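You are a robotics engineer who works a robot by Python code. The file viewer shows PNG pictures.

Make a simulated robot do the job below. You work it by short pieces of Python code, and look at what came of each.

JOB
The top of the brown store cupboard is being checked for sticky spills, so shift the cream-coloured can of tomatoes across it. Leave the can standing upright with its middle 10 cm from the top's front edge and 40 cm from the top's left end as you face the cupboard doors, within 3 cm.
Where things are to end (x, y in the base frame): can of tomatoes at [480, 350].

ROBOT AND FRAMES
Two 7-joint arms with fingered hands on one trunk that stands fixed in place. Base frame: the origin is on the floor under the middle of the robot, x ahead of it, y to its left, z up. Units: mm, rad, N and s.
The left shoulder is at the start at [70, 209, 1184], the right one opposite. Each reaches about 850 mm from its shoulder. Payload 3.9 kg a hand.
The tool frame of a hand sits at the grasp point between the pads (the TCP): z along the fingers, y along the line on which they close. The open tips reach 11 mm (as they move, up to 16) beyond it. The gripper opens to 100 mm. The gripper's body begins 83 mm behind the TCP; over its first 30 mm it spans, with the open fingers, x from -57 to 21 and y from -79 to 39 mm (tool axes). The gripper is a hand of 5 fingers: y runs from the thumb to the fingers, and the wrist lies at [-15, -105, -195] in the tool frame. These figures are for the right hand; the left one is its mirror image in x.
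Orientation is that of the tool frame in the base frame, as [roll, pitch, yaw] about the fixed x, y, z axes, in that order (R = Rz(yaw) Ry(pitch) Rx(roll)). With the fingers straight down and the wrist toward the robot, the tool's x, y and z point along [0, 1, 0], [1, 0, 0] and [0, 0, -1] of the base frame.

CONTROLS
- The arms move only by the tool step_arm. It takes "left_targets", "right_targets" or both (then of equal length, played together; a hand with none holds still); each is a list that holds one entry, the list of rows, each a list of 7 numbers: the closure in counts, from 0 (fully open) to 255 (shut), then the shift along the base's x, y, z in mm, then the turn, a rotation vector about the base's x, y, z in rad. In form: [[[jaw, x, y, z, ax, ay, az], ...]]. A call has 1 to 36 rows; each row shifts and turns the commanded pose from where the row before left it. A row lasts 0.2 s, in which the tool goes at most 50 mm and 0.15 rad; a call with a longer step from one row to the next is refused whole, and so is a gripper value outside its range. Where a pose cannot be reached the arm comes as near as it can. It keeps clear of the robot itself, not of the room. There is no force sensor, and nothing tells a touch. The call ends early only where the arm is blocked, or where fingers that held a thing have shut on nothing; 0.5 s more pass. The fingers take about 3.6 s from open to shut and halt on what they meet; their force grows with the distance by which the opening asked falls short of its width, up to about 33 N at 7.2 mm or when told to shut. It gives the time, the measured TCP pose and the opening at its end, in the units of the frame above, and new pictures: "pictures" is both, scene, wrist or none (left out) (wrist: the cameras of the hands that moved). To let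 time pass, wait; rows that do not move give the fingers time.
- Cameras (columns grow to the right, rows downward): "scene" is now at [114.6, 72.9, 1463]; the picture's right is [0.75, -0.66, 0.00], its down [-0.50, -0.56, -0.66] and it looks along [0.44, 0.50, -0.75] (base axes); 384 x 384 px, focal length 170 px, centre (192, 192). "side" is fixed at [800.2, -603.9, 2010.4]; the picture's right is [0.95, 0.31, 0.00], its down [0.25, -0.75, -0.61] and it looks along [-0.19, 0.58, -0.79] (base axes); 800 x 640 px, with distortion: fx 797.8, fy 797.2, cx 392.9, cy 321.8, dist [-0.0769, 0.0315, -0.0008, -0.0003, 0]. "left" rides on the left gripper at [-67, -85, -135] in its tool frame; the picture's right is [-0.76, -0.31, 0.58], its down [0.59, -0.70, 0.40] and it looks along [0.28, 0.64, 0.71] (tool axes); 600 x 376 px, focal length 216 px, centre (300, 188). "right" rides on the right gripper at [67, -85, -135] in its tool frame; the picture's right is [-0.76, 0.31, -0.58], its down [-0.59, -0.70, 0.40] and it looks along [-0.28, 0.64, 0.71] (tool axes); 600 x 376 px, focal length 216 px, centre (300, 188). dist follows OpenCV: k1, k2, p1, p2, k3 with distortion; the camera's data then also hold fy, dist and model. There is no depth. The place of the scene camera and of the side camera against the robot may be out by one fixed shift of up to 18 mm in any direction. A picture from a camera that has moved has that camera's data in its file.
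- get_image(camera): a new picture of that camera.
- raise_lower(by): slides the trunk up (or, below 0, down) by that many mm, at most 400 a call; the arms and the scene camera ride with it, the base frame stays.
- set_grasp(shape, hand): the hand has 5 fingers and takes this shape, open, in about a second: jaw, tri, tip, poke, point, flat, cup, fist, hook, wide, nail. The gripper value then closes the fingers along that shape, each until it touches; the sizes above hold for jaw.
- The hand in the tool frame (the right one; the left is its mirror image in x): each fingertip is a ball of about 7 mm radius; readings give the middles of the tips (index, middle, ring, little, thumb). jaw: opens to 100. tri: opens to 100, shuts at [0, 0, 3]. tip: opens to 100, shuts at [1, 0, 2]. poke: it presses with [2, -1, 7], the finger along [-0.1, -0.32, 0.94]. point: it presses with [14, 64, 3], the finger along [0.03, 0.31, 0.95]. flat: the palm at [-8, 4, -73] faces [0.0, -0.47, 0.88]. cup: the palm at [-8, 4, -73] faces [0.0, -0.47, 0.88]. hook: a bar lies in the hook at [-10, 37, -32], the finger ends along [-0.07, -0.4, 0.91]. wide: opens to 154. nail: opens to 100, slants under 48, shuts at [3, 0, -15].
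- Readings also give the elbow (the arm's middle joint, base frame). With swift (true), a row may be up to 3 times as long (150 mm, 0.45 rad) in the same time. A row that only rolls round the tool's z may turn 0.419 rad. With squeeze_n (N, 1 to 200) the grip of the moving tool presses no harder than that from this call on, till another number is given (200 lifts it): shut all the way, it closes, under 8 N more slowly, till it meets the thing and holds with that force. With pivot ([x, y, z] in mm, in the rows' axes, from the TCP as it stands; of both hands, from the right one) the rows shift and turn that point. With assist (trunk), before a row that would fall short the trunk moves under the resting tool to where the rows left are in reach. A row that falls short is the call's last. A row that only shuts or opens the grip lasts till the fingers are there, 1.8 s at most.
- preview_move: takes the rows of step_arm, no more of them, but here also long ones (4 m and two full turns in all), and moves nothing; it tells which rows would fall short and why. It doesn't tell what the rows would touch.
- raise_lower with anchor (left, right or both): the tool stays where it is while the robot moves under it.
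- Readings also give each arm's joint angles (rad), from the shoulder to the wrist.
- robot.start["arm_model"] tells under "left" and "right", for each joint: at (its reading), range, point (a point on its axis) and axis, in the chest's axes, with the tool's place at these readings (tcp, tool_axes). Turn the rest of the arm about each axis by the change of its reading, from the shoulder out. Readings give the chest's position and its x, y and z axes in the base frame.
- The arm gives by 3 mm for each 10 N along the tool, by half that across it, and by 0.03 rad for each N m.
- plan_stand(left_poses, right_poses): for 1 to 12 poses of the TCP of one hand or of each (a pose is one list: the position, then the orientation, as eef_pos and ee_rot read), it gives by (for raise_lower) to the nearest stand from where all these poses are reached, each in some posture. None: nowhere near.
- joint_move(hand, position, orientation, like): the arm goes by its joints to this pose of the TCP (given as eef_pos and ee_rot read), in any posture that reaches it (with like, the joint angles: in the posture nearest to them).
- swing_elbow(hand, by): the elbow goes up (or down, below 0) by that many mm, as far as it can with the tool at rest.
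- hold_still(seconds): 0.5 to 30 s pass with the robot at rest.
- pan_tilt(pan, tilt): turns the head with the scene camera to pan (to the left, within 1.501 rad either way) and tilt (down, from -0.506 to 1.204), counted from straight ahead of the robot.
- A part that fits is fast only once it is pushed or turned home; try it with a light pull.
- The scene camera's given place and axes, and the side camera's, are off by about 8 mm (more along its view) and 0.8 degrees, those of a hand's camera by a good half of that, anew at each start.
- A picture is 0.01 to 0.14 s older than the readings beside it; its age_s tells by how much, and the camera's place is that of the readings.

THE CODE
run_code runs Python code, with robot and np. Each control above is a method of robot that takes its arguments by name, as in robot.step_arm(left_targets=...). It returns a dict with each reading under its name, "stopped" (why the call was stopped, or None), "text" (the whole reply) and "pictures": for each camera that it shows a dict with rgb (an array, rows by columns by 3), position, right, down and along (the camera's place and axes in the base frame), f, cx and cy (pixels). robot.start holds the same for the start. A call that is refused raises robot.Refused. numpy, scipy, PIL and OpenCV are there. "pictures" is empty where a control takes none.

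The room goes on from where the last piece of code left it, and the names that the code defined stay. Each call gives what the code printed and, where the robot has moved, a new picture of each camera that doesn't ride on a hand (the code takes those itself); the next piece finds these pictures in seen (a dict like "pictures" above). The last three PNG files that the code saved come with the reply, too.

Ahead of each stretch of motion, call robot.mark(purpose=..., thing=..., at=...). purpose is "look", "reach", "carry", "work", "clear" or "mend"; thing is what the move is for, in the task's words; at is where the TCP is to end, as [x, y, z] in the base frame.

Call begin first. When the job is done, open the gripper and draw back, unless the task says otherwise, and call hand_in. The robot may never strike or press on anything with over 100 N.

Request:
begin()

```text
The code runs in /workdir/runs/start0.
time_s: 0.0
left_eef_pos: [330.0, 486.6, 1136.3]
left_ee_rot: [3.14, -0.002, 2.061]
left_width: 99.9
left_shape: jaw
left_fingertips: [[-5.6, 55.2, 0.3], [10.7, 57.0, 4.1], [27.6, 57.9, 0.3], [43.2, 53.7, -20.8], [0.2, -58.5, 2.5]]
left_joint angles: [2.731, -0.37, -1.283, 2.253, -2.201, 1.077, 1.494]
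left_elbow: [189.4, 129.2, 1439.9]
right_eef_pos: [600.1, -0.0, 1148.2]
right_ee_rot: [-3.141, 0.0, 2.061]
right_width: 100.0
right_shape: jaw
right_fingertips: [[5.5, 55.0, 0.4], [-10.6, 57.3, 3.7], [-27.3, 57.2, -0.1], [-42.1, 53.1, -21.1], [0.0, -57.5, 3.2]]
right_joint angles: [2.608, 0.18, 0.607, 1.529, -0.391, -0.737, 0.396]
right_elbow: [236.5, -246.9, 1416.6]
trunk travel left (down, up): [-825.0, 15.0]
chest position: [0.0, 0.1, 1183.5]
chest axes: [[1.0, 0.0, 0.0], [0.0, 1.0, 0.0], [0.0, 0.0, 1.0]]
head pan, tilt: [0.846, 0.845]
at 0 s; pictures: scene, side
```

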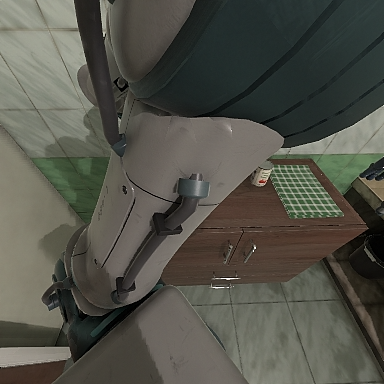

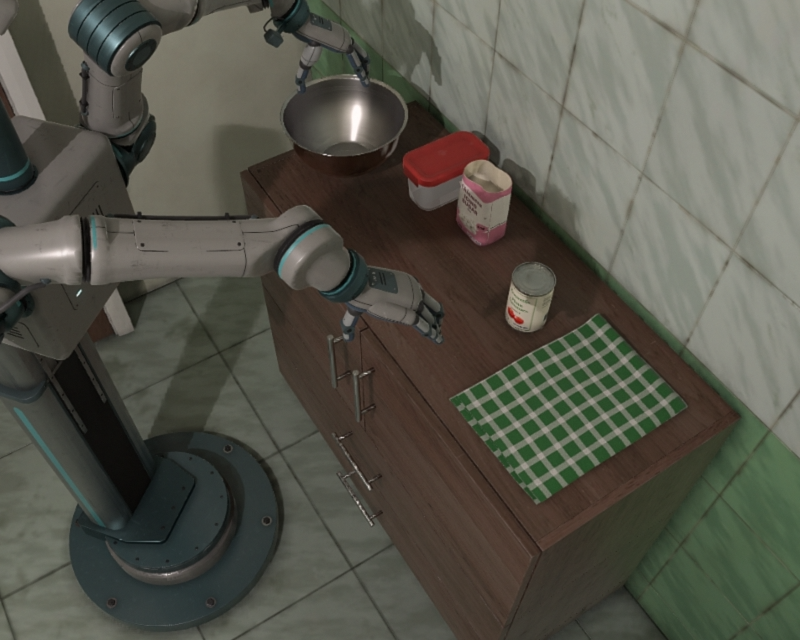

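```python
from PIL import Image
import cv2
print(robot.start.keys())
P=robot.start['pictures']
for k,v in P.items():
    print(k,{a:b for a,b in v.items() if a!='rgb'})
print(robot.start['arm_model'])
pics={}
for c in ['left','right']:
    r=robot.get_image(camera=c)
    v=r['pictures'][c]; pics[c]=v
    print(c,{a:b for a,b in v.items() if a!='rgb'})
    Image.fromarray(v['rgb']).resize((1200,752),Image.LANCZOS).save(c+'.png')
Image.fromarray(P['side']['rgb']).resize((1600,1280),Image.LANCZOS).save('side.png')
```

```text
dict_keys(['stopped', 'text', 'time_s', 'left_eef_pos', 'left_ee_rot', 'left_width', 'left_shape', 'left_fingertips', 'left_joint angles', 'left_elbow', 'right_eef_pos', 'right_ee_rot', 'right_width', 'right_shape', 'right_fingertips', 'right_joint angles', 'right_elbow', 'trunk travel left (down, up)', 'chest position', 'chest axes', 'head pan, tilt', 'pictures', 'arm_model'])
scene {'position': array([ 114.6,   72.9, 1463. ]), 'right': array([ 0.7491, -0.6625,  0.    ]), 'down': array([-0.4951, -0.5598, -0.6645]), 'along': array([ 0.4402,  0.4978, -0.7473]), 'f': 170.2, 'cx': 192.0, 'cy': 192.0, 'age_s': 0.05}
right {'position': array([ 492.3,   19.6, 1284.7]), 'right': array([ 0.6275, -0.5237,  0.5761]), 'down': array([-0.3422, -0.8502, -0.4002]), 'along': array([ 0.6994,  0.054 , -0.7127]), 'f': 215.9, 'cx': 300.0, 'cy': 188.0, 'age_s': 0.053}
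left {'position': array([ 286.7,  385. , 1271.8]), 'right': array([ 0.0862, -0.8121, -0.5772]), 'down': array([-0.8971,  0.1888, -0.3996]), 'along': array([ 0.4335,  0.5521, -0.7123]), 'f': 215.9, 'cx': 300.0, 'cy': 188.0, 'age_s': 0.034}
side {'position': array([ 800.2, -603.9, 2010.4]), 'right': array([0.95  , 0.3122, 0.    ]), 'down': array([ 0.2471, -0.7522, -0.6109]), 'along': array([-0.1907,  0.5804, -0.7917]), 'f': 797.8, 'cx': 392.9, 'cy': 321.8, 'fy': 797.2, 'dist': array([-0.0769,  0.0315, -0.0008, -0.0003,  0.    ]), 'model': 'radial', 'age_s': 0.049}
{'left': {'at': [2.73231, -0.36931, -1.28264, 2.25322, -2.20138, 1.07704, 1.49487], 'range': [[-1.15192, 2.96706], [-0.40143, 2.56563], [-2.56563, 2.56563], [0.03491, 2.51327], [-2.86234, 2.86234], [-2.86234, 2.86234], [-3.00197, 3.00197]], 'point': [[70.0, 139.5, 0.0], [70.0, 208.7, 0.0], [102.1, 177.5, 74.0], [188.7, 131.2, 252.6], [212.9, 239.0, 235.0], [230.1, 450.1, 147.8], [259.3, 465.7, 103.9]], 'axis': [[0.0, -1.0, 0.0], [-0.9174, 0.0, 0.398], [-0.3712, 0.361, -0.8555], [-0.8388, 0.265, 0.4757], [-0.0751, -0.9216, 0.3809], [-0.843, -0.5241, -0.1212], [-0.5315, -0.2839, 0.7981]], 'slides': [False, False, False, False, False, False, False], 'tcp': [330.1, 486.6, -47.1], 'tool_axes': [[-0.4707, 0.8823, 0.0004], [0.8823, 0.4707, 0.001], [0.0006, 0.0008, -1.0]]}, 'right': {'at': [2.60682, 0.17977, 0.60755, 1.52873, -0.39078, -0.73601, 0.39706], 'range': [[-1.15192, 2.96706], [-0.40143, 2.56563], [-2.56563, 2.56563], [0.03491, 2.51327], [-2.86234, 2.86234], [-2.86234, 2.86234], [-3.00197, 3.00197]], 'point': [[70.0, -139.5, 0.0], [70.0, -208.7, 0.0], [113.3, -224.2, 73.2], [237.0, -243.6, 234.1], [334.8, -189.9, 227.8], [513.2, -63.1, 160.3], [542.4, -47.5, 116.4]], 'axis': [[0.0, -1.0, 0.0], [0.8604, 0.0, -0.5096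], [0.5014, -0.1788, 0.8465], [-0.4164, 0.8078, 0.4172], [0.7788, 0.5537, -0.2948], [0.8777, -0.4365, -0.1979], [0.5309, 0.2836, -0.7986]], 'slides': [False, False, False, False, False, False, False], 'tcp': [599.0, -0.3, -34.6], 'tool_axes': [[-0.4712, 0.882, -0.0001], [0.882, 0.4712, 0.0001], [0.0001, 0.0, -1.0]]}}
left {'position': array([ 286.7,  385. , 1271.8]), 'right': array([ 0.0862, -0.8121, -0.5772]), 'down': array([-0.8971,  0.1888, -0.3996]), 'along': array([ 0.4335,  0.5521, -0.7123]), 'f': 215.9, 'cx': 300.0, 'cy': 188.0, 'age_s': 0.034}
right {'position': array([ 492.3,   19.6, 1284.7]), 'right': array([ 0.6275, -0.5237,  0.5761]), 'down': array([-0.3422, -0.8502, -0.4002]), 'along': array([ 0.6994,  0.054 , -0.7127]), 'f': 215.9, 'cx': 300.0, 'cy': 188.0, 'age_s': 0.053}
at 0 s; pictures: left.png, right.png, side.png
```

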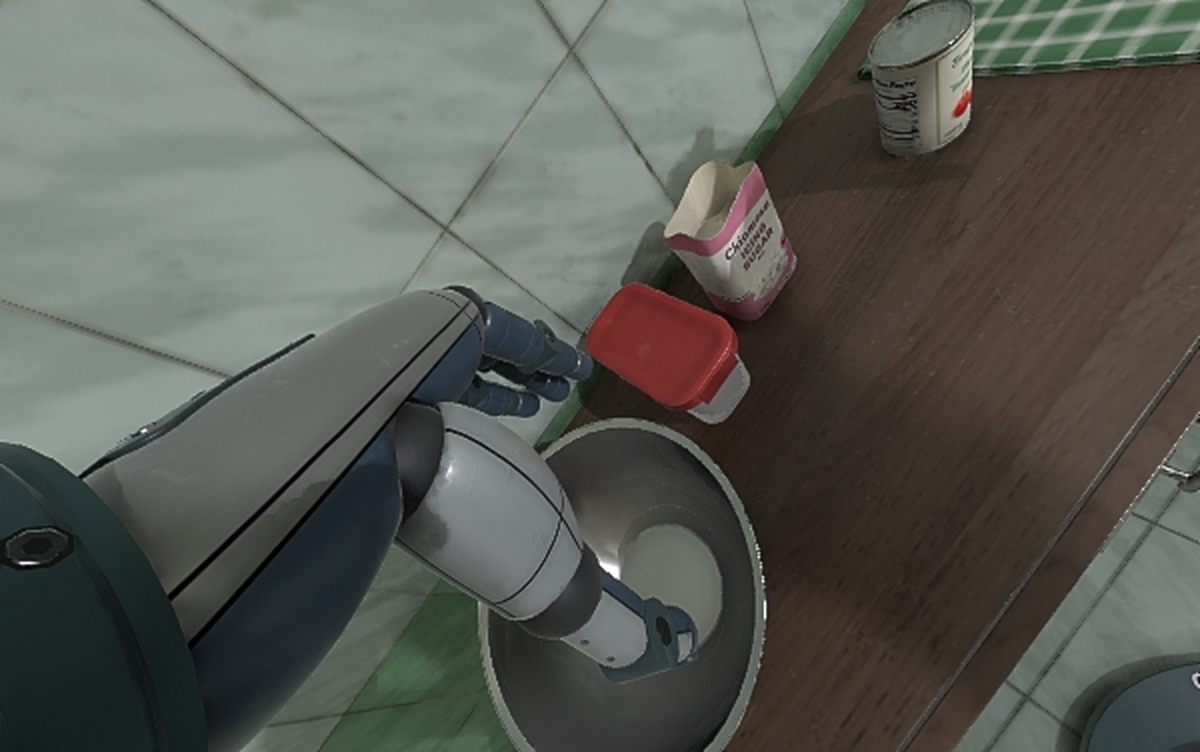

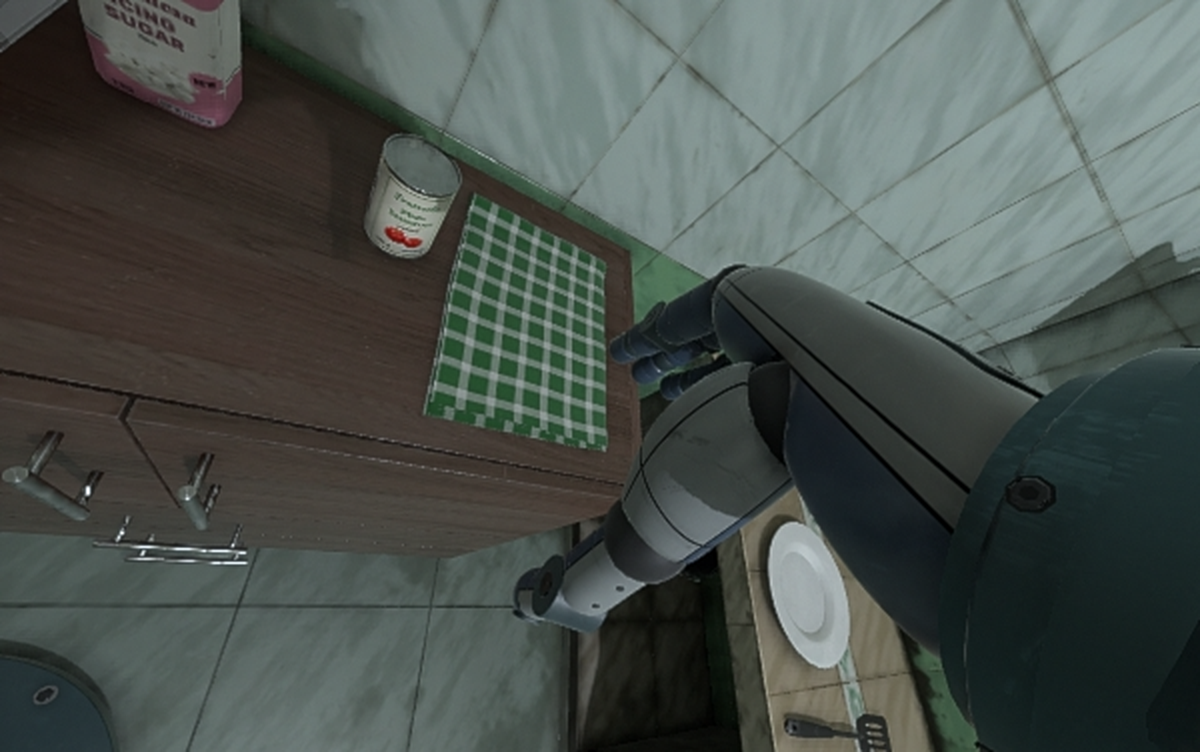

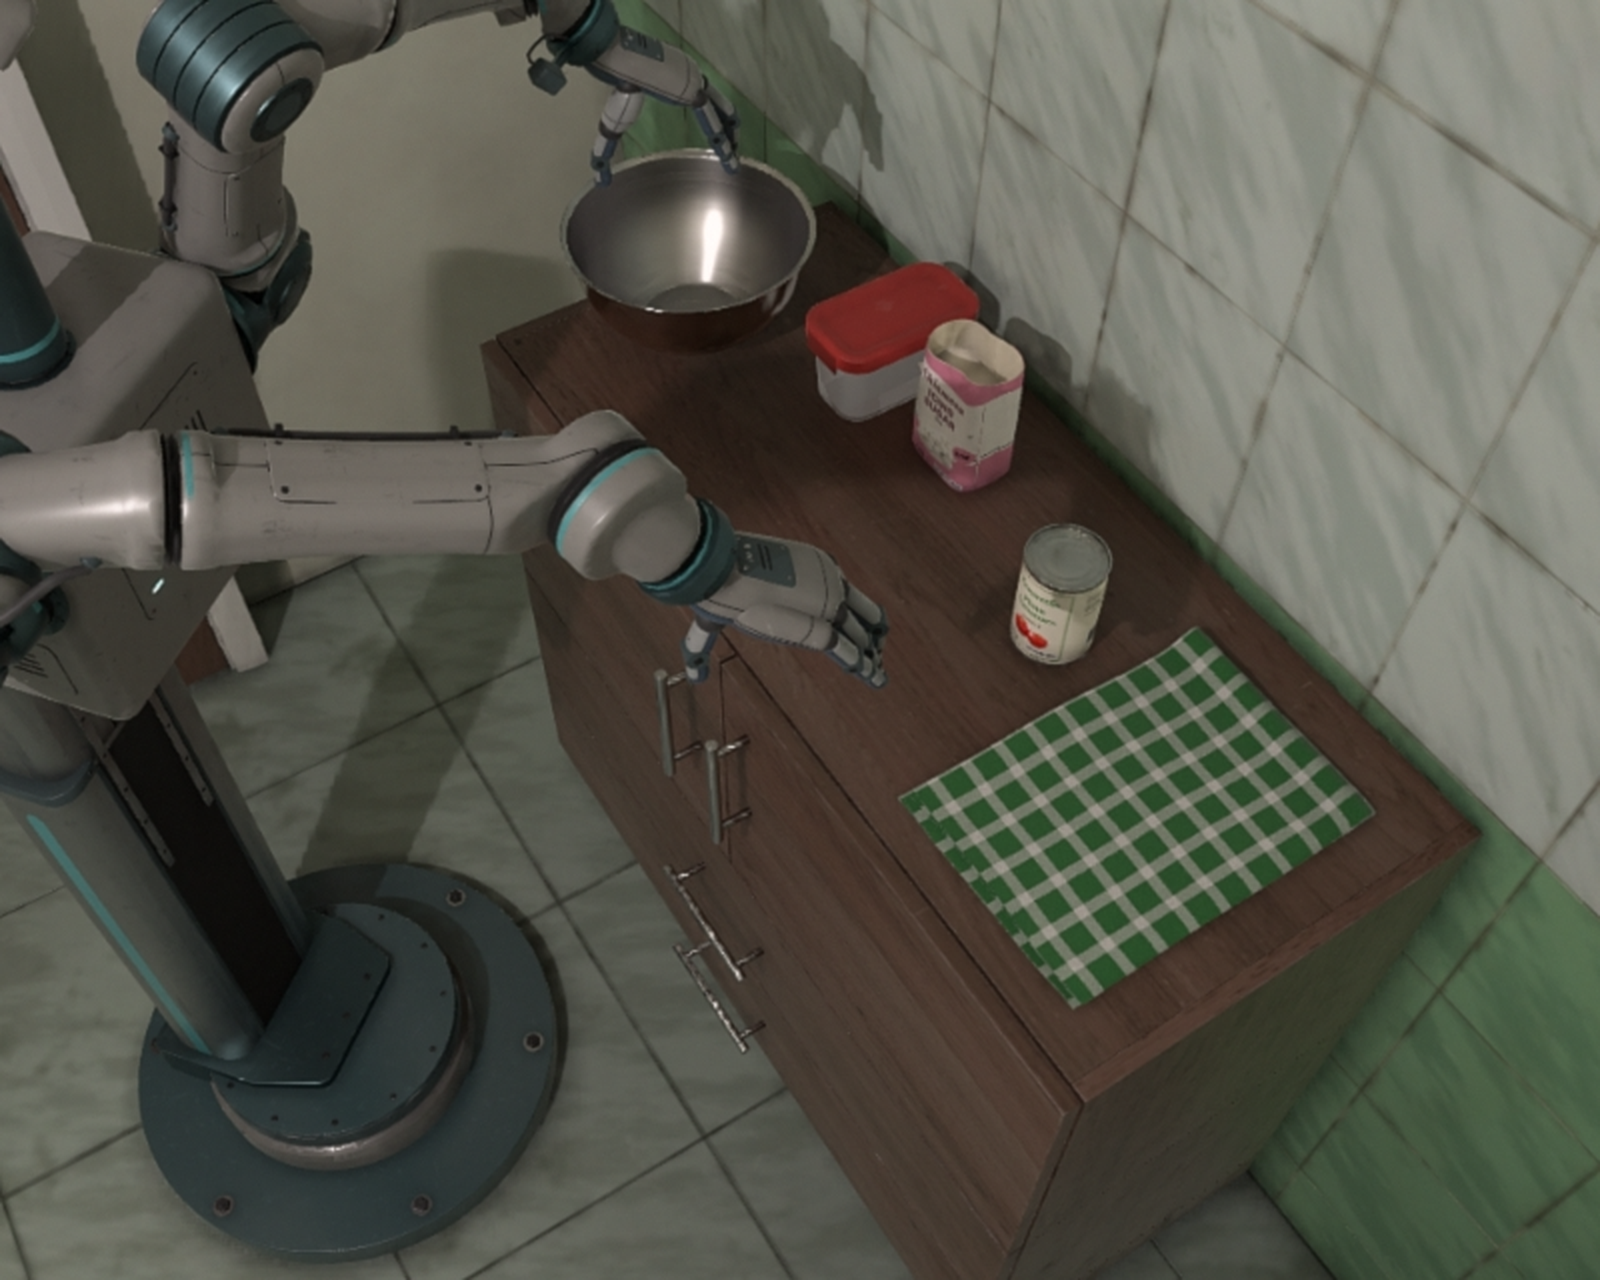

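```python
def ray(c,u,v):
    x=(u-c['cx'])/c['f']; y=(v-c['cy'])/c.get('fy',c['f'])
    if 'dist' in c:
        K=np.array([[c['f'],0,c['cx']],[0,c['fy'],c['cy']],[0,0,1]])
        x,y=cv2.undistortPoints(np.array([[[u,v]]],float),K,np.array(c['dist']))[0,0]
    d=x*np.array(c['right'])+y*np.array(c['down'])+np.array(c['along'])
    return np.array(c['position'],float),d/np.linalg.norm(d)
def proj(c,p):
    q=np.array(p,float)-c['position']
    x,y,z=q@c['right'],q@c['down'],q@c['along']
    x/=z;y/=z
    if 'dist' in c:
        k1,k2,p1,p2,k3=c['dist'];r=x*x+y*y;k=1+k1*r+k2*r*r+k3*r**3
        x,y=x*k+2*p1*x*y+p2*(r+2*x*x),y*k+p1*(r+2*y*y)+2*p2*x*y
    return np.array([c['cx']+c['f']*x,c['cy']+c.get('fy',c['f'])*y])
def tri(rs):
    A=np.zeros((3,3));b=np.zeros(3)
    for o,d in rs:
        M=np.eye(3)-np.outer(d,d);A+=M;b+=M@o
    p=np.linalg.solve(A,b)
    return p.round(1),[round(float(np.linalg.norm(np.cross(p-o,d))),1) for o,d in rs]
def onz(c,u,v,z):
    o,d=ray(c,u,v);return (o+d*(z-o[2])/d[2]).round(1)
S,L,R,C=P['side'],P['left'],P['right'],P['scene']
h=lambda c,u,v:ray(c,u/2,v/2)
print('can top',tri([h(S,1067,557),h(L,921,35),h(R,421,165)]),tri([h(L,921,35),h(R,421,165)]))
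for n,s,r in [('fl',(899,798),(424,414)),('bl',(1198,627),(474,193)),('br',(1376,812),(607,262)),('fr',(1075,1009),(607,451)),('top br',(1481,831),(630,250))]:
    print(n,tri([h(S,*s),h(R,*r)]))
print(tri([h(S,1198,627),h(R,474,193),h(L,860,75)]))
def crop(c,u0,v0,u1,v1,k,name):
    Image.fromarray(c['rgb'][v0:v1,u0:u1]).resize(((u1-u0)*k,(v1-v0)*k),Image.BICUBIC).save(name)
crop(S,480,240,580,350,8,'a.png');crop(R,165,50,255,140,10,'b.png');crop(L,415,0,505,90,10,'c.png')
```

```text
can top (array([747.7, 314. , 965.2]), [11.1, 9.0, 3.9]) (array([747.7, 309.9, 960.6]), [3.9, 3.9])
fl (array([666.6, 101.7, 873.8]), [1.9, 1.9])
bl (array([876.8, 354.1, 875.9]), [6.7, 6.7])
br (array([1053.4,  212.2,  868.8]), [4.5, 4.5])
fr (array([848.2, -35. , 863.3]), [1.6, 1.6])
top br (array([1144.1,  228.3,  858.1]), [4.5, 4.5])
(array([875. , 354. , 869.5]), [11.3, 4.7, 10.6])
at 0 s; pictures: a.png, b.png, c.png
```

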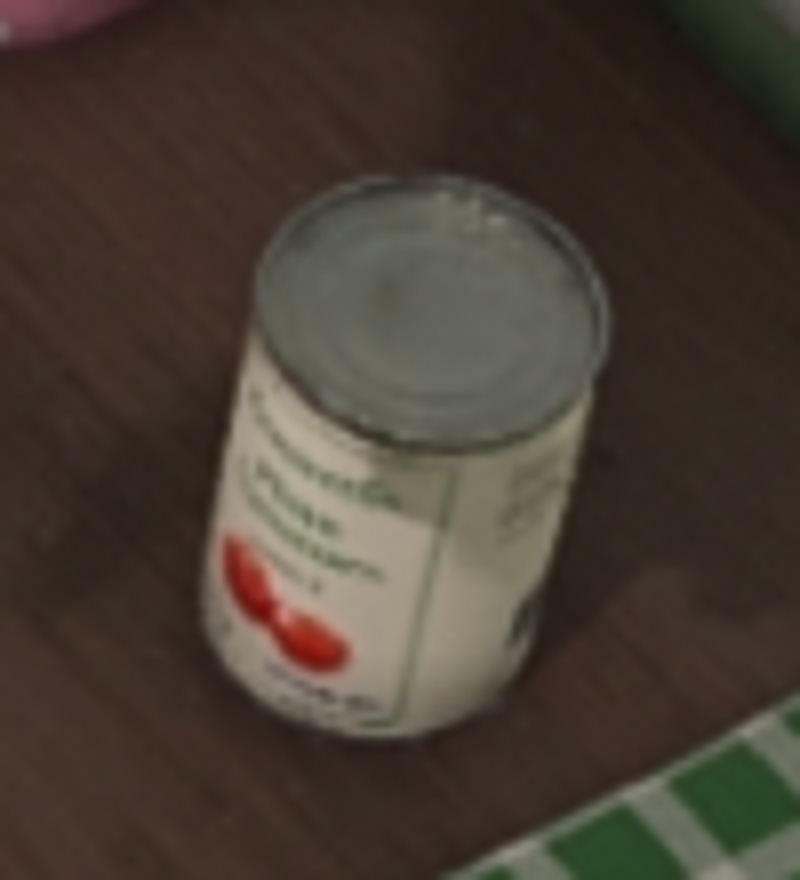

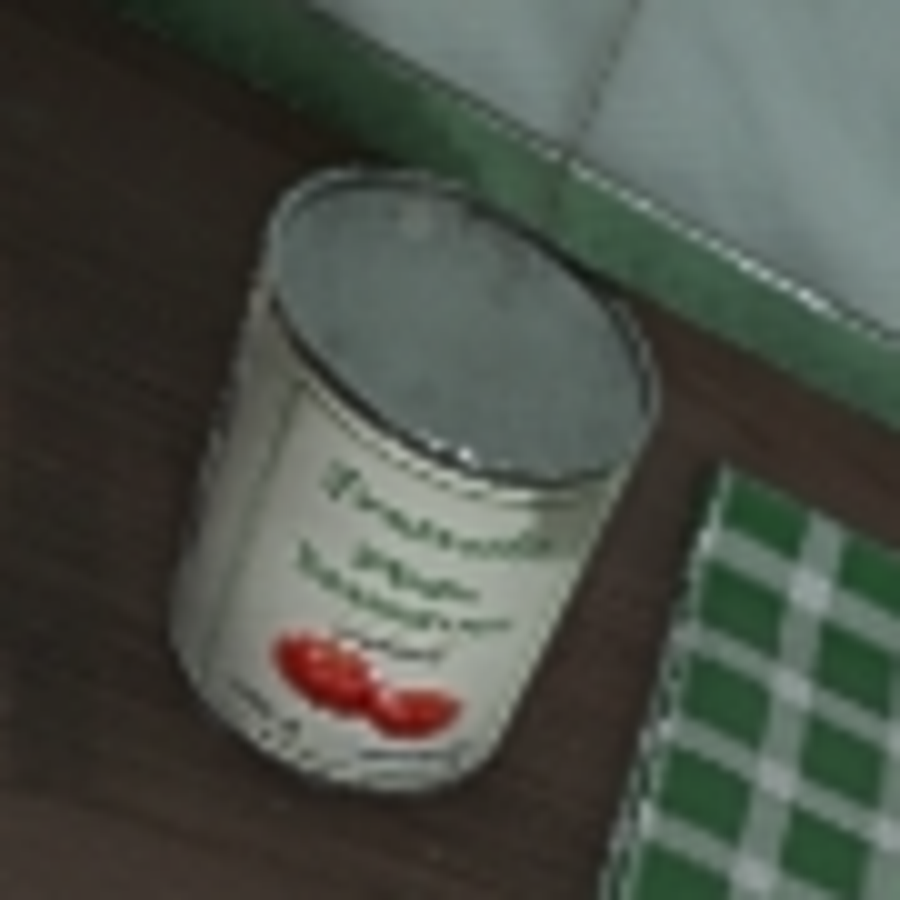

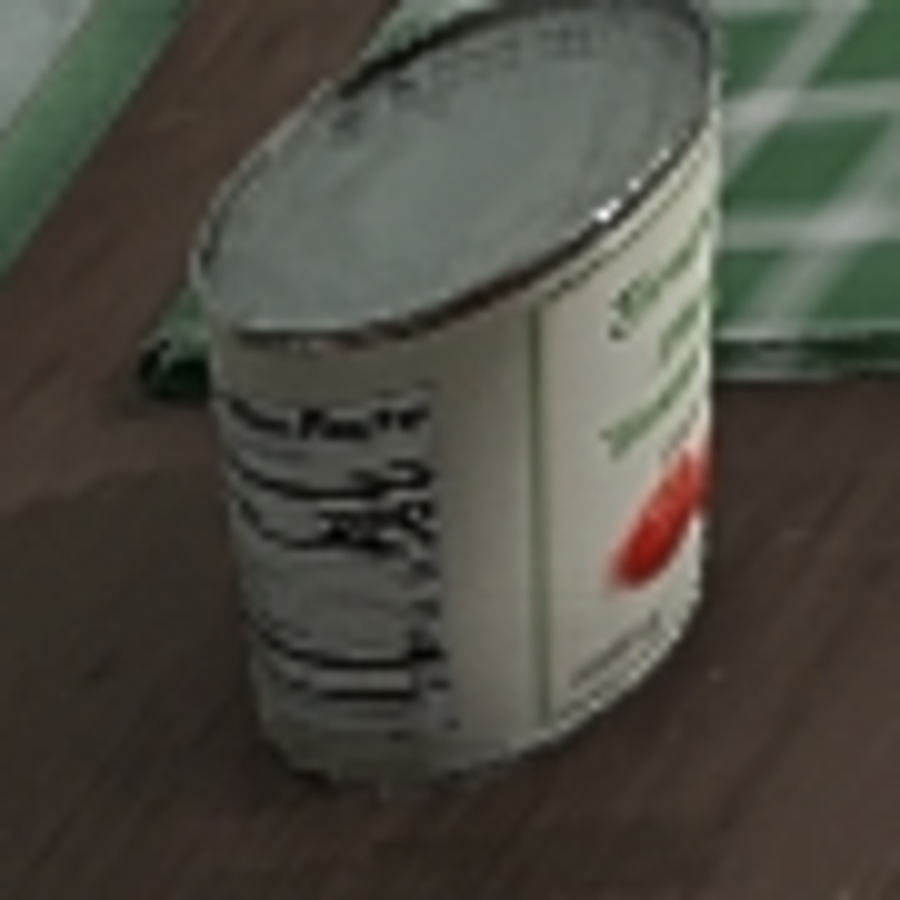

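```python
from scipy.optimize import least_squares
from scipy.spatial.transform import Rotation as Rot
def adj(c,e):
    Q=Rot.from_rotvec(e[3:]).as_matrix();d=dict(c)
    d['position']=np.array(c['position'])+e[:3]
    for k in('right','down','along'):d[k]=Q@np.array(c[k])
    return d
def oz(c,uv,z):
    o,d=ray(c,*uv);return o+d*(z-o[2])/d[2]
cv=lambda pts,u0,v0,k:[(u0+u/k,v0+v/k) for u,v in pts]
top={'S':cv([(255,290),(300,208),(410,174),(520,200),(590,265),(611,330),(570,415),(460,452),(350,425),(280,360)],480,240,8),
'R':cv([(268,250),(300,188),(370,168),(470,188),(580,265),(645,345),(660,410),(630,470),(550,490),(450,462),(350,392),(290,320)],165,50,10),
'L':cv([(192,265),(235,170),(340,75),(450,12),(718,50),(690,140),(600,232),(480,300),(350,342),(250,337)],415,0,10)}
bot={'S':cv([(200,610),(225,675),(290,722),(380,741),(460,722),(520,670)],480,240,8),
'R':cv([(170,620),(205,700),(290,770),(400,797),(470,775)],165,50,10),
'L':cv([(265,745),(320,780),(420,787),(540,745),(640,680),(700,610)],415,0,10)}
H=lambda pts:cv(pts,0,0,2)
edges={'f':{'S':H([(497,337),(1084,1103)]),'L':H([(1200,337),(900,750)]),'R':H([(0,371),(620,485)])},
'b':{'S':H([(831,200),(1481,831)]),'R':H([(630,250)])},
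'l':{'S':H([(497,335),(585,298),(831,200)])},
'r':{'S':H([(1084,1103),(1481,831)]),'R':H([(630,250),(640,430)])}}
cloth=[((899,798),(424,414)),((1198,627),(474,193)),((1376,812),(607,262)),((1075,1009),(607,451))]
def tipw(r,hand,i):
    return np.array(r[hand+'_eef_pos'])+Rot.from_euler('xyz',r[hand+'_ee_rot']).apply(r[hand+'_fingertips'][i])
for hand in('left','right'):
    for i in range(5): print(hand,i,(2*proj(S,tipw(robot.start,hand,i))).round(),(2*proj(P[hand],tipw(robot.start,hand,i))).round())
def res(x):
    cams={'S':adj(S,x[0:6]),'L':adj(L,x[6:12]),'R':adj(R,x[12:18])}
    cx,cy,r,z0,z1,th,f,b,l,rr=x[18:28]
    o=list(x[0:3]/10)+list(x[3:6]/.01)+list(x[6:9]/3)+list(x[9:12]/.006)+list(x[12:15]/3)+list(x[15:18]/.006)
    for D,z in((top,z1),(bot,z0)):
        for k,pts in D.items():
            for p in pts:o.append((np.linalg.norm(oz(cams[k],p,z)[:2]-[cx,cy])-r)/1.5)
    n=np.array([np.cos(th),np.sin(th)]);t=np.array([-n[1],n[0]])
    for e,ax,val in(('f',n,f),('b',n,b),('l',t,l),('r',t,rr)):
        for k,pts in edges[e].items():
            for p in pts:o.append((oz(cams[k],p,z0)[:2]@ax-val)/2.5)
    for s,q in cloth:
        o+=list((oz(cams['S'],H([s])[0],z0+4)-oz(cams['R'],H([q])[0],z0+4))[:2]/4)
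    o+=list((2*proj(cams['S'],tipw(robot.start,'right',4))-[696,673])/4)
    o+=list((2*proj(cams['S'],tipw(robot.start,'left',4))-[603,176])/4)
    return np.array(o)
x0=np.r_[np.zeros(18),748,311,37,855,962,.9,450,900,300,-700]
sol=least_squares(res,x0,x_scale='jac');x=sol.x
np.set_printoptions(suppress=True,precision=3)
print(x[:18].reshape(3,6),x[18:],sol.cost,np.sqrt(np.diag(np.linalg.inv(sol.jac.T@sol.jac)))[18:])
cx,cy,r,z0,z1,th,f,b,l,rr=x[18:28]
n=np.array([np.cos(th),np.sin(th)]);t=np.array([-n[1],n[0]])
print('goal',n*(f+100)+t*(l-400), 'given',np.array([480,350])@n-f,l-np.array([480,350])@t)
S2,L2,R2=adj(S,x[0:6]),adj(L,x[6:12]),adj(R,x[12:18])
print('sugar',[onz(S2,u/2,v/2,z0) for u,v in[(915,455),(962,492),(1008,472)]])
print('box',[onz(S2,u/2,v/2,z0) for u,v in[(822,400),(855,422),(912,398)]])
print('bowl',tri([h(S2,688,230),h(L2,622,605)]))
print('goal px',2*proj(S2,[480,350,z0]),2*proj(L2,[480,350,z0]))
```

```text
left 0 [729. 190.] [572. 360.]
left 1 [728. 182.] [552. 381.]
left 2 [726. 168.] [522. 396.]
left 3 [718. 138.] [469. 405.]
left 4 [602. 202.] [659. 620.]
right 0 [862. 661.] [625. 361.]
right 1 [870. 682.] [646. 380.]
right 2 [875. 698.] [675. 397.]
right 3 [875. 699.] [727. 405.]
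right 4 [699. 693.] [536. 616.]
[[-2.008  4.371 -5.573 -0.012 -0.008  0.003]
 [ 2.593  2.251  0.511  0.003  0.003  0.004]
 [-3.432 -1.52   1.197 -0.008  0.001  0.004]] [ 755.197  314.381   38.551  849.603  954.799    0.889  465.748  896.44
  240.966 -750.886] 16.072210374201646 [2.8   2.981 0.364 4.038 3.336 0.004 2.466 4.868 6.174 4.726]
goal [479.955 339.125] given 108.472669297621 393.1830281517148
sugar [array([577.4, 487.8, 849.6]), array([634.3, 454.7, 849.6]), array([670.8, 495.2, 849.6])]
box [array([466.3, 532. , 849.6]), array([507.5, 512.6, 849.6]), array([552.9, 564.5, 849.6])]
bowl (array([285.4, 601.4, 959. ]), [14.7, 14.7])
goal px [778.191 530.533] [948.099 363.078]
at 0 s; pictures: none, as the robot has not moved
```

```python
st=robot.start
p0=np.array(st['left_eef_pos'])
pts=[p0,[600,372,1100],[754,312,1010],[754,312,920],[754,312,950],[480,346,950],[480,346,920],[480,346,1060]]
rows=[[0,*(np.array(b_)-np.array(a_)).tolist(),0,0,0] for a_,b_ in zip(pts[:-1],pts[1:])]
r_=robot.preview_move(left_targets=[rows]);print(r_)
print('sugar top',tri([h(S2,972,350),h(L2,712,203)]))
```

```text
{'stopped': None, 'text': 'every row is in reach\nleft fingertips at the last pose, as now bent (base frame): [[531.0, 367.0, 1060.0], [525.0, 383.0, 1056.0], [518.0, 398.0, 1060.0], [507.0, 409.0, 1081.0], [429.0, 319.0, 1057.0]]', 'every row is in reach': '', 'left fingertips at the last pose, as now bent (base frame)': [[531.0, 367.0, 1060.0], [525.0, 383.0, 1056.0], [518.0, 398.0, 1060.0], [507.0, 409.0, 1081.0], [429.0, 319.0, 1057.0]], 'pictures': {}}
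sugar top (array([617.9, 498.2, 990.1]), [2.5, 2.5])
at 0 s; pictures: scene, side
```

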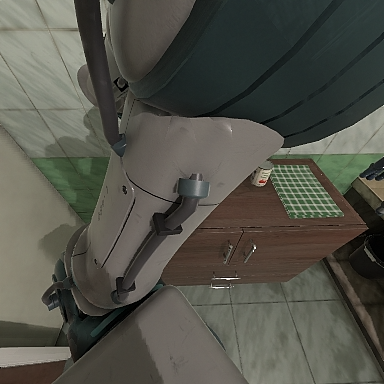

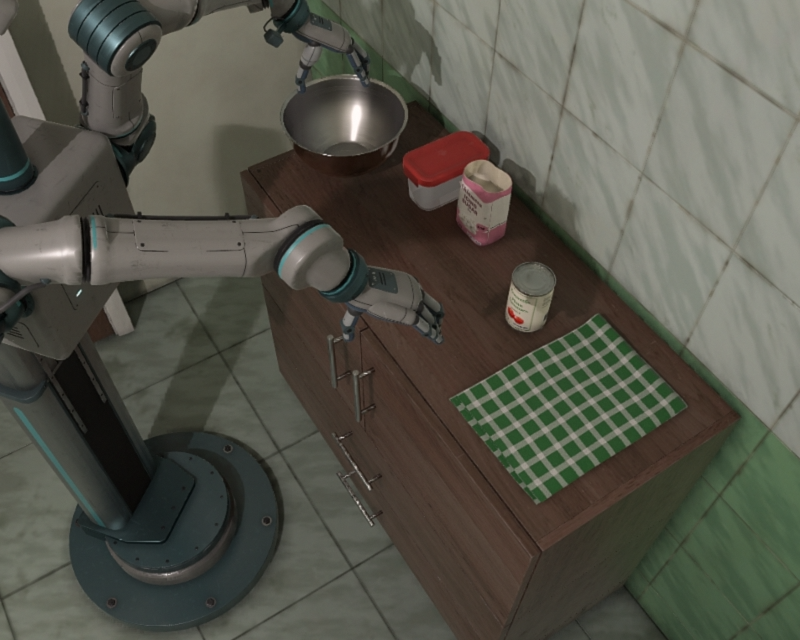

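```python
def bez(ctrl,N):
    from math import comb
    ctrl=np.array(ctrl,float);k=len(ctrl)-1
    u=np.linspace(0,1,600)[:,None]
    c=sum(comb(k,i)*u**i*(1-u)**(k-i)*ctrl[i] for i in range(k+1))
    s=np.r_[0,np.cumsum(np.linalg.norm(np.diff(c,axis=0),axis=1))]
    q=(1-np.cos(np.linspace(0,np.pi,N+1)))/2*s[-1]
    return np.stack([np.interp(q,s,c[:,i]) for i in range(3)],1)
def torows(path,jaw):return [[jaw,*d.tolist(),0,0,0] for d in np.diff(path,axis=0)]
hov=np.array([756.5,311.5,995])
path=bez([p0,[520,370,1136],[756.5,311.5,1110],hov],18)
print(np.linalg.norm(np.diff(path,axis=0),axis=1).max())
robot.mark(purpose='reach',thing='can of tomatoes',at=[756.5,311.5,923])
r1=robot.step_arm(left_targets=[torows(path,0)],pictures='both')
print(r1['text'])
def overlay(c,circs,name,k=2):
    im=cv2.resize(c['rgb'],None,fx=k,fy=k,interpolation=cv2.INTER_CUBIC)
    for (X,Y,Z,rad) in circs:
        for a in np.linspace(0,2*np.pi,36,endpoint=False):
            u=proj(c,[X+rad*np.cos(a),Y+rad*np.sin(a),Z])*k
            cv2.circle(im,(int(u[0]),int(u[1])),1,(255,255,0),-1)
    Image.fromarray(im).save(name)
L1=adj(r1['pictures']['left'],x[6:12])
overlay(L1,[(cx,cy,z0,r),(cx,cy,z1,r)],'a.png')
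```

```text
44.90509833830205
time_s: 4.4
left_eef_pos: [756.7, 311.6, 994.3]
left_ee_rot: [3.14, -0.002, 2.061]
left_width: 99.9
left_shape: jaw
left_fingertips: [[-5.6, 55.2, 0.3], [10.7, 57.0, 4.1], [27.6, 57.9, 0.3], [43.2, 53.7, -20.8], [0.2, -58.5, 2.5]]
left_joint angles: [1.862, -0.274, -0.93, 0.883, -2.403, 0.819, 2.986]
left_elbow: [345.5, 153.4, 1246.1]
right_eef_pos: [600.2, -0.0, 1148.2]
right_ee_rot: [-3.141, 0.0, 2.061]
right_width: 100.0
right_shape: jaw
right_fingertips: [[5.5, 55.0, 0.4], [-10.6, 57.3, 3.7], [-27.3, 57.2, -0.1], [-42.1, 53.1, -21.1], [0.0, -57.5, 3.2]]
right_joint angles: [2.608, 0.18, 0.607, 1.529, -0.391, -0.737, 0.396]
right_elbow: [236.5, -244.2, 1415.4]
left joints allow a turn about the tool's z of: [0.873, 0.0]
trunk travel left (down, up): [-825.0, 15.0]
chest position: [0.0, -0.0, 1183.3]
chest axes: [[1.0, 0.0, 0.0], [0.0, 1.0, 0.0001], [0.0, -0.0001, 1.0]]
head pan, tilt: [0.846, 0.845]
at 4 s; pictures: scene, side, a.png
```

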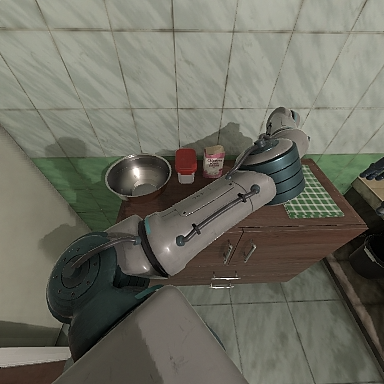

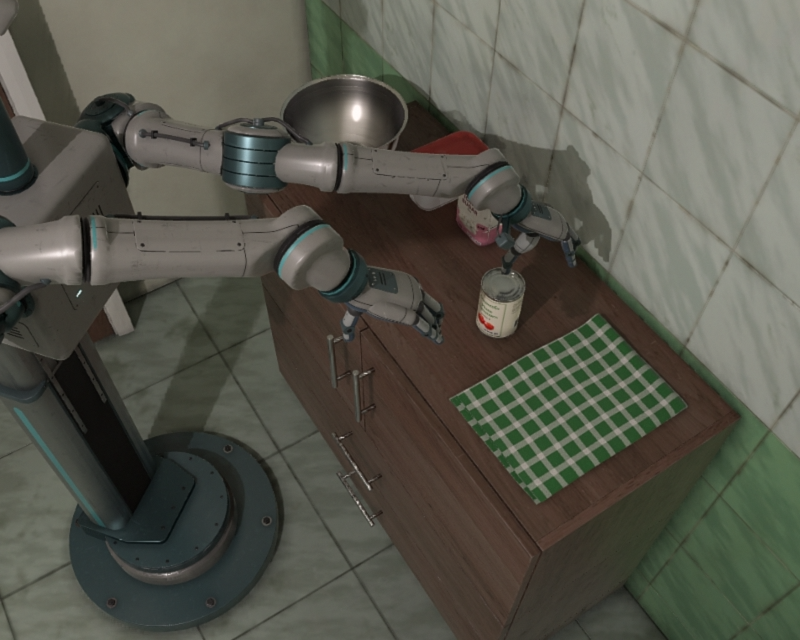

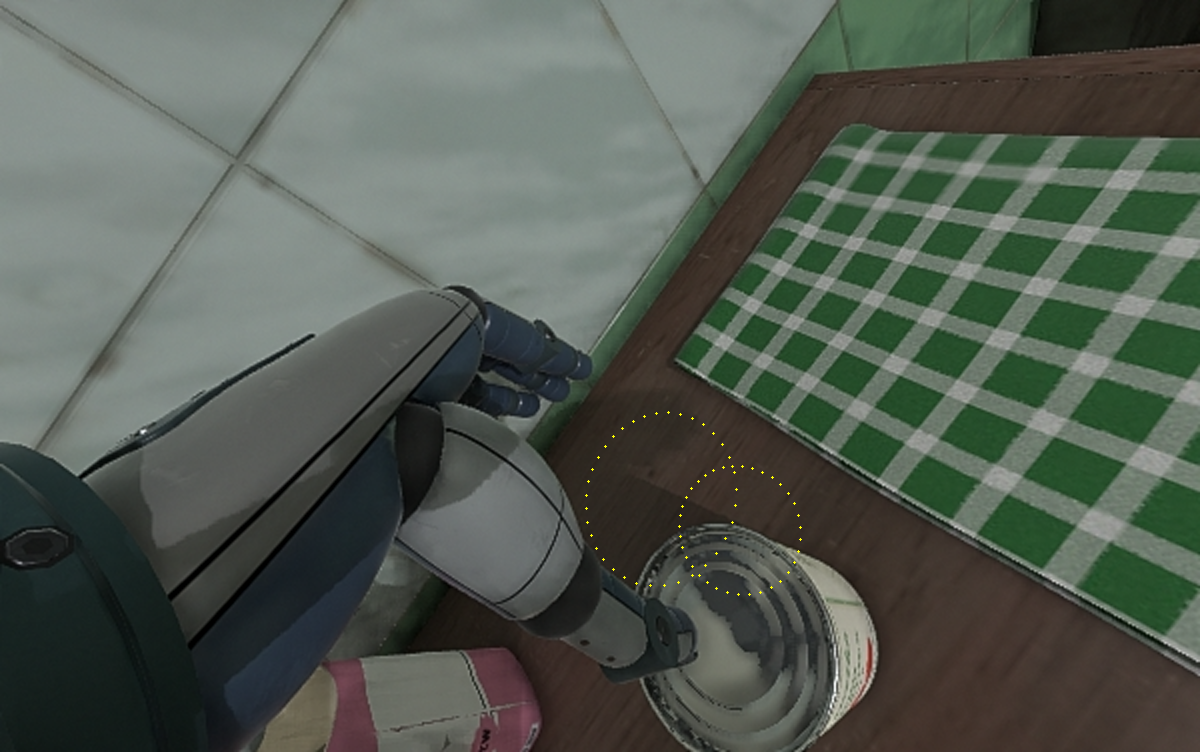

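```python
a_=robot.get_image(camera='left')['pictures']['left'];s_=robot.get_image(camera='side')['pictures']['side']
print(np.abs(a_['rgb'].astype(int)-r1['pictures']['left']['rgb']).mean(),np.abs(s_['rgb'][250:350,460:560].astype(int)-seen['side']['rgb'][250:350,460:560]).mean())
crop(a_,305,246,455,376,7,'a.png');crop(s_,455,245,555,355,8,'b.png')
d=np.abs(s_['rgb'].astype(int)-S['rgb']).sum(2);Image.fromarray(np.clip(d*2,0,255).astype('uint8')).save('c.png')
```

```text
4.971320921985815 0.8090666666666667
at 4 s; pictures: a.png, b.png, c.png
```

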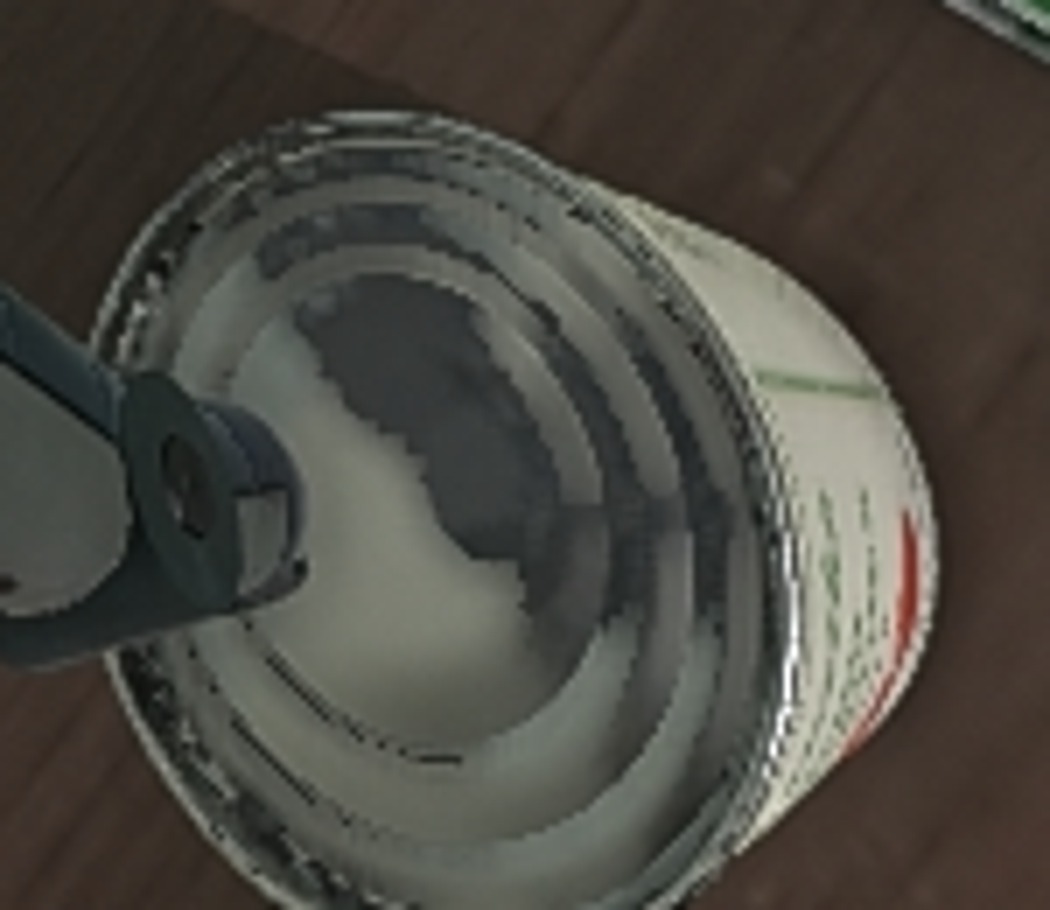

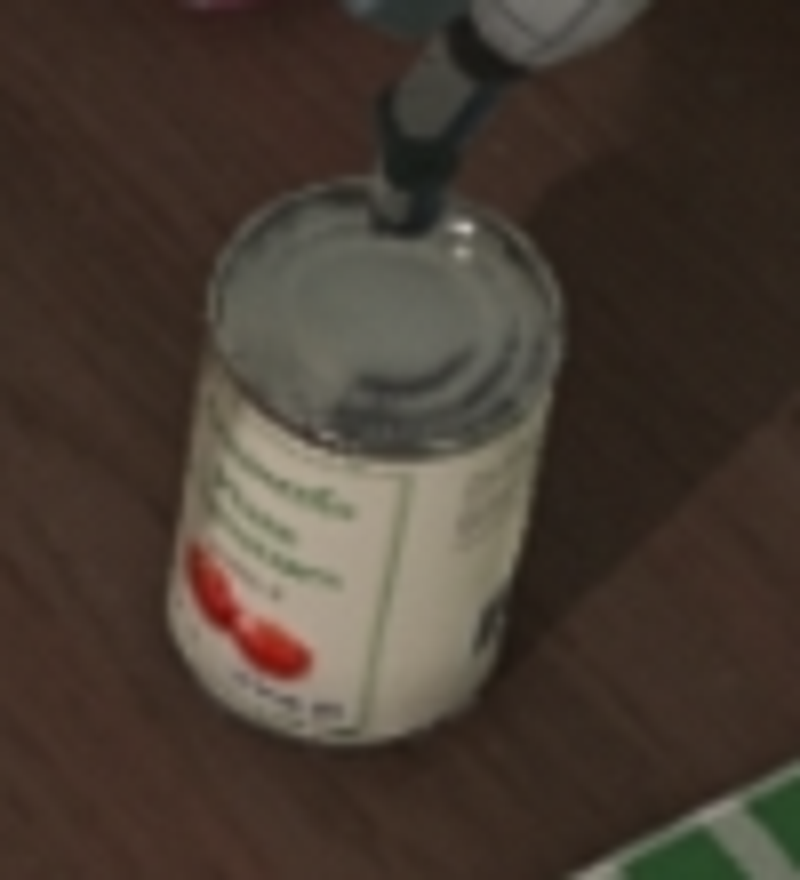

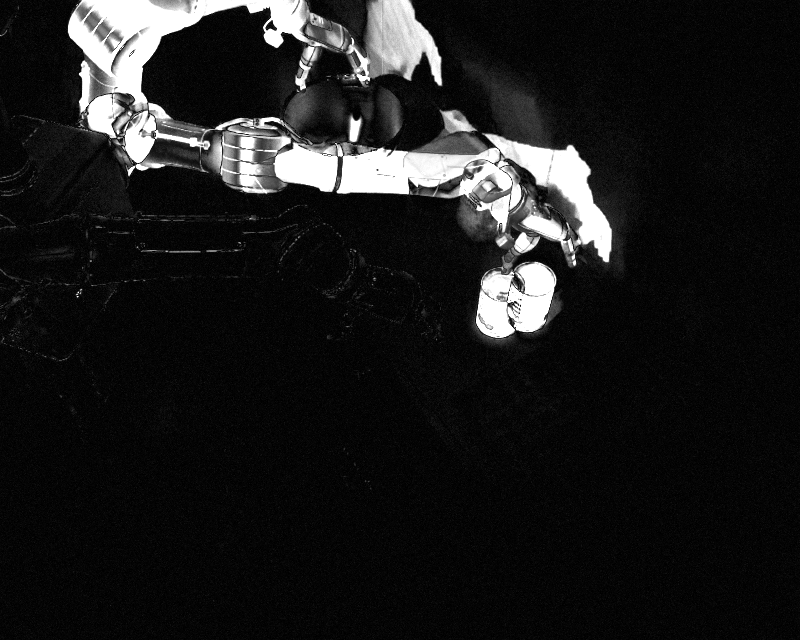

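```python
top2={'L':cv([(88,340),(140,232),(230,148),(370,108),(500,135),(620,215),(715,330),(785,500),(798,650),(765,810),(700,893),(250,890),(160,770),(105,660)],305,246,7),
'S':cv([(208,300),(245,218),(340,177),(490,208),(548,270),(565,330),(530,415),(420,457),(310,437),(235,375)],455,245,8)}
bot2={'L':cv([(760,255),(850,335),(915,450),(939,560),(915,675)],305,246,7),
'S':cv([(166,615),(190,680),(255,728),(340,746),(425,728),(485,675)],455,245,8)}
def res2(y):
    o=list(res(y[:28]));cams={'S':adj(s_,y[:6]),'L':adj(a_,y[6:12])}
    for D,z in((top2,y[22]),(bot2,y[21])):
        for k,pts in D.items():
            for p in pts:o.append((np.linalg.norm(oz(cams[k],p,z)[:2]-y[28:30])-y[20])/(1.5 if k=='S' else .8))
    for s,q,dz in[((1198,627),(675,361),4),((1481,831),(816,75),0)]:
        o+=list((2*proj(cams['L'],oz(cams['S'],H([s])[0],y[21]+dz))-q)/3)
    o+=list((proj(cams['S'],tipw(r1,'left',4))-[455+408/8,245+203/8])/1.5)
    return np.array(o)
sol2=least_squares(res2,np.r_[x,710,290],x_scale='jac');y=sol2.x
print(y[:18].reshape(3,6),y[18:],sol2.cost,np.sqrt(np.diag(np.linalg.inv(sol2.jac.T@sol2.jac)))[18:])
can=y[28:30];g=np.r_[can-3*np.array([-.471,.882]),y[22]-32]
print(g)
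pts=[hov,[g[0],g[1],985],g,g+[0,0,30],[481,344,g[2]+30],[481,344,g[2]],[481,344,1060]]
print(robot.preview_move(left_targets=[torows(np.array(pts,float),0)])['text'])
```

```text
[[ -4.827   8.544 -10.638  -0.012  -0.007   0.002]
 [  4.173   1.875   0.83    0.      0.004  -0.   ]
 [ -3.935  -1.649   1.067  -0.008   0.002   0.002]] [ 752.749  311.606   38.227  852.437  956.943    0.887  464.87   892.024
  238.828 -746.474  704.965  283.068] 21.544891157061116 [1.657 2.232 0.233 2.591 2.308 0.003 2.129 3.413 5.229 3.414 1.536 2.14 ]
[706.378 280.422 924.943]
every row is in reach
left fingertips at the last pose, as now bent (base frame): [[532.0, 365.0, 1061.0], [526.0, 381.0, 1057.0], [519.0, 396.0, 1061.0], [508.0, 407.0, 1082.0], [430.0, 317.0, 1057.0]]
at 4 s; pictures: scene, side
```

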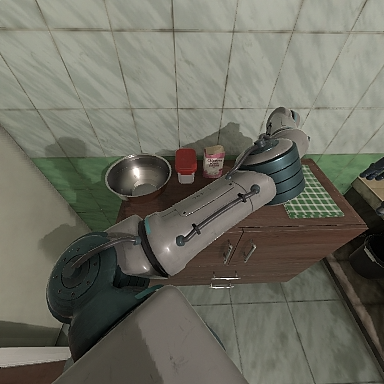

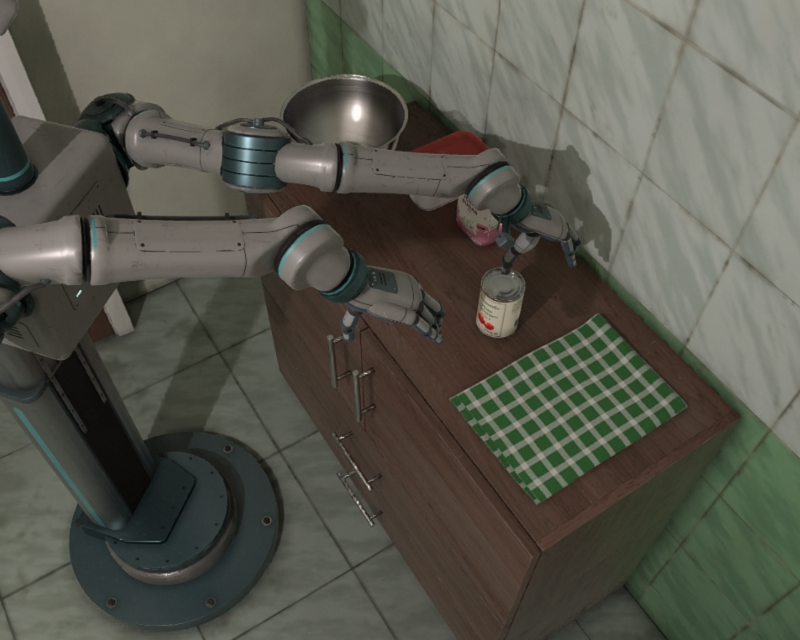

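```python
dxy=g[:2]-hov[:2]
fr=[0,.12,.42,.75,.95,1,1,1,1,1];zs=[995,995,994,992,986,976,960,943,930,g[2]]
path=np.array([[*(hov[:2]+f_*dxy),z_] for f_,z_ in zip(fr,zs)])
robot.mark(purpose='reach',thing='can of tomatoes',at=g.round(1).tolist())
r2=robot.step_arm(left_targets=[torows(path,0)],pictures='both')
print(r2['stopped'],r2['text'])
overlay(adj(r2['pictures']['left'],y[6:12]),[(*can,y[21],y[20]),(*can,y[22],y[20])],'a.png')
crop(r2['pictures']['side'],440,220,580,360,6,'b.png')
```

```text
None time_s: 6.6
left_eef_pos: [707.8, 280.3, 926.8]
left_ee_rot: [3.14, -0.002, 2.061]
left_width: 100.1
left_shape: jaw
left_fingertips: [[-6.2, 56.0, -0.6], [10.7, 57.0, 4.1], [27.6, 57.9, 0.3], [43.2, 53.7, -20.8], [0.2, -58.5, 2.5]]
left_joint angles: [1.969, -0.394, -0.675, 1.255, -2.316, 0.483, 2.967]
left_elbow: [330.4, 115.2, 1269.7]
right_eef_pos: [600.1, -0.0, 1148.2]
right_ee_rot: [-3.141, 0.0, 2.061]
right_width: 100.0
right_shape: jaw
right_fingertips: [[5.5, 55.0, 0.4], [-10.6, 57.3, 3.7], [-27.3, 57.2, -0.1], [-42.1, 53.1, -21.1], [0.0, -57.5, 3.2]]
right_joint angles: [2.606, 0.18, 0.607, 1.531, -0.391, -0.735, 0.396]
right_elbow: [236.8, -241.6, 1417.5]
left joints allow a turn about the tool's z of: [1.571, 0.0]
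trunk travel left (down, up): [-825.0, 15.0]
chest position: [-0.3, -0.2, 1184.3]
chest axes: [[1.0, 0.0, 0.0001], [0.0, 1.0, 0.0], [-0.0001, 0.0, 1.0]]
head pan, tilt: [0.846, 0.845]
Traceback (most recent call last):
  File "code8", line 9, in <module>
    crop(r2['pictures']['side'],440,220,580,360,6,'b.png')
         ~~~~~~~~~~~~~~^^^^^^^^
KeyError: 'side'
at 7 s; pictures: scene, side, a.png
```

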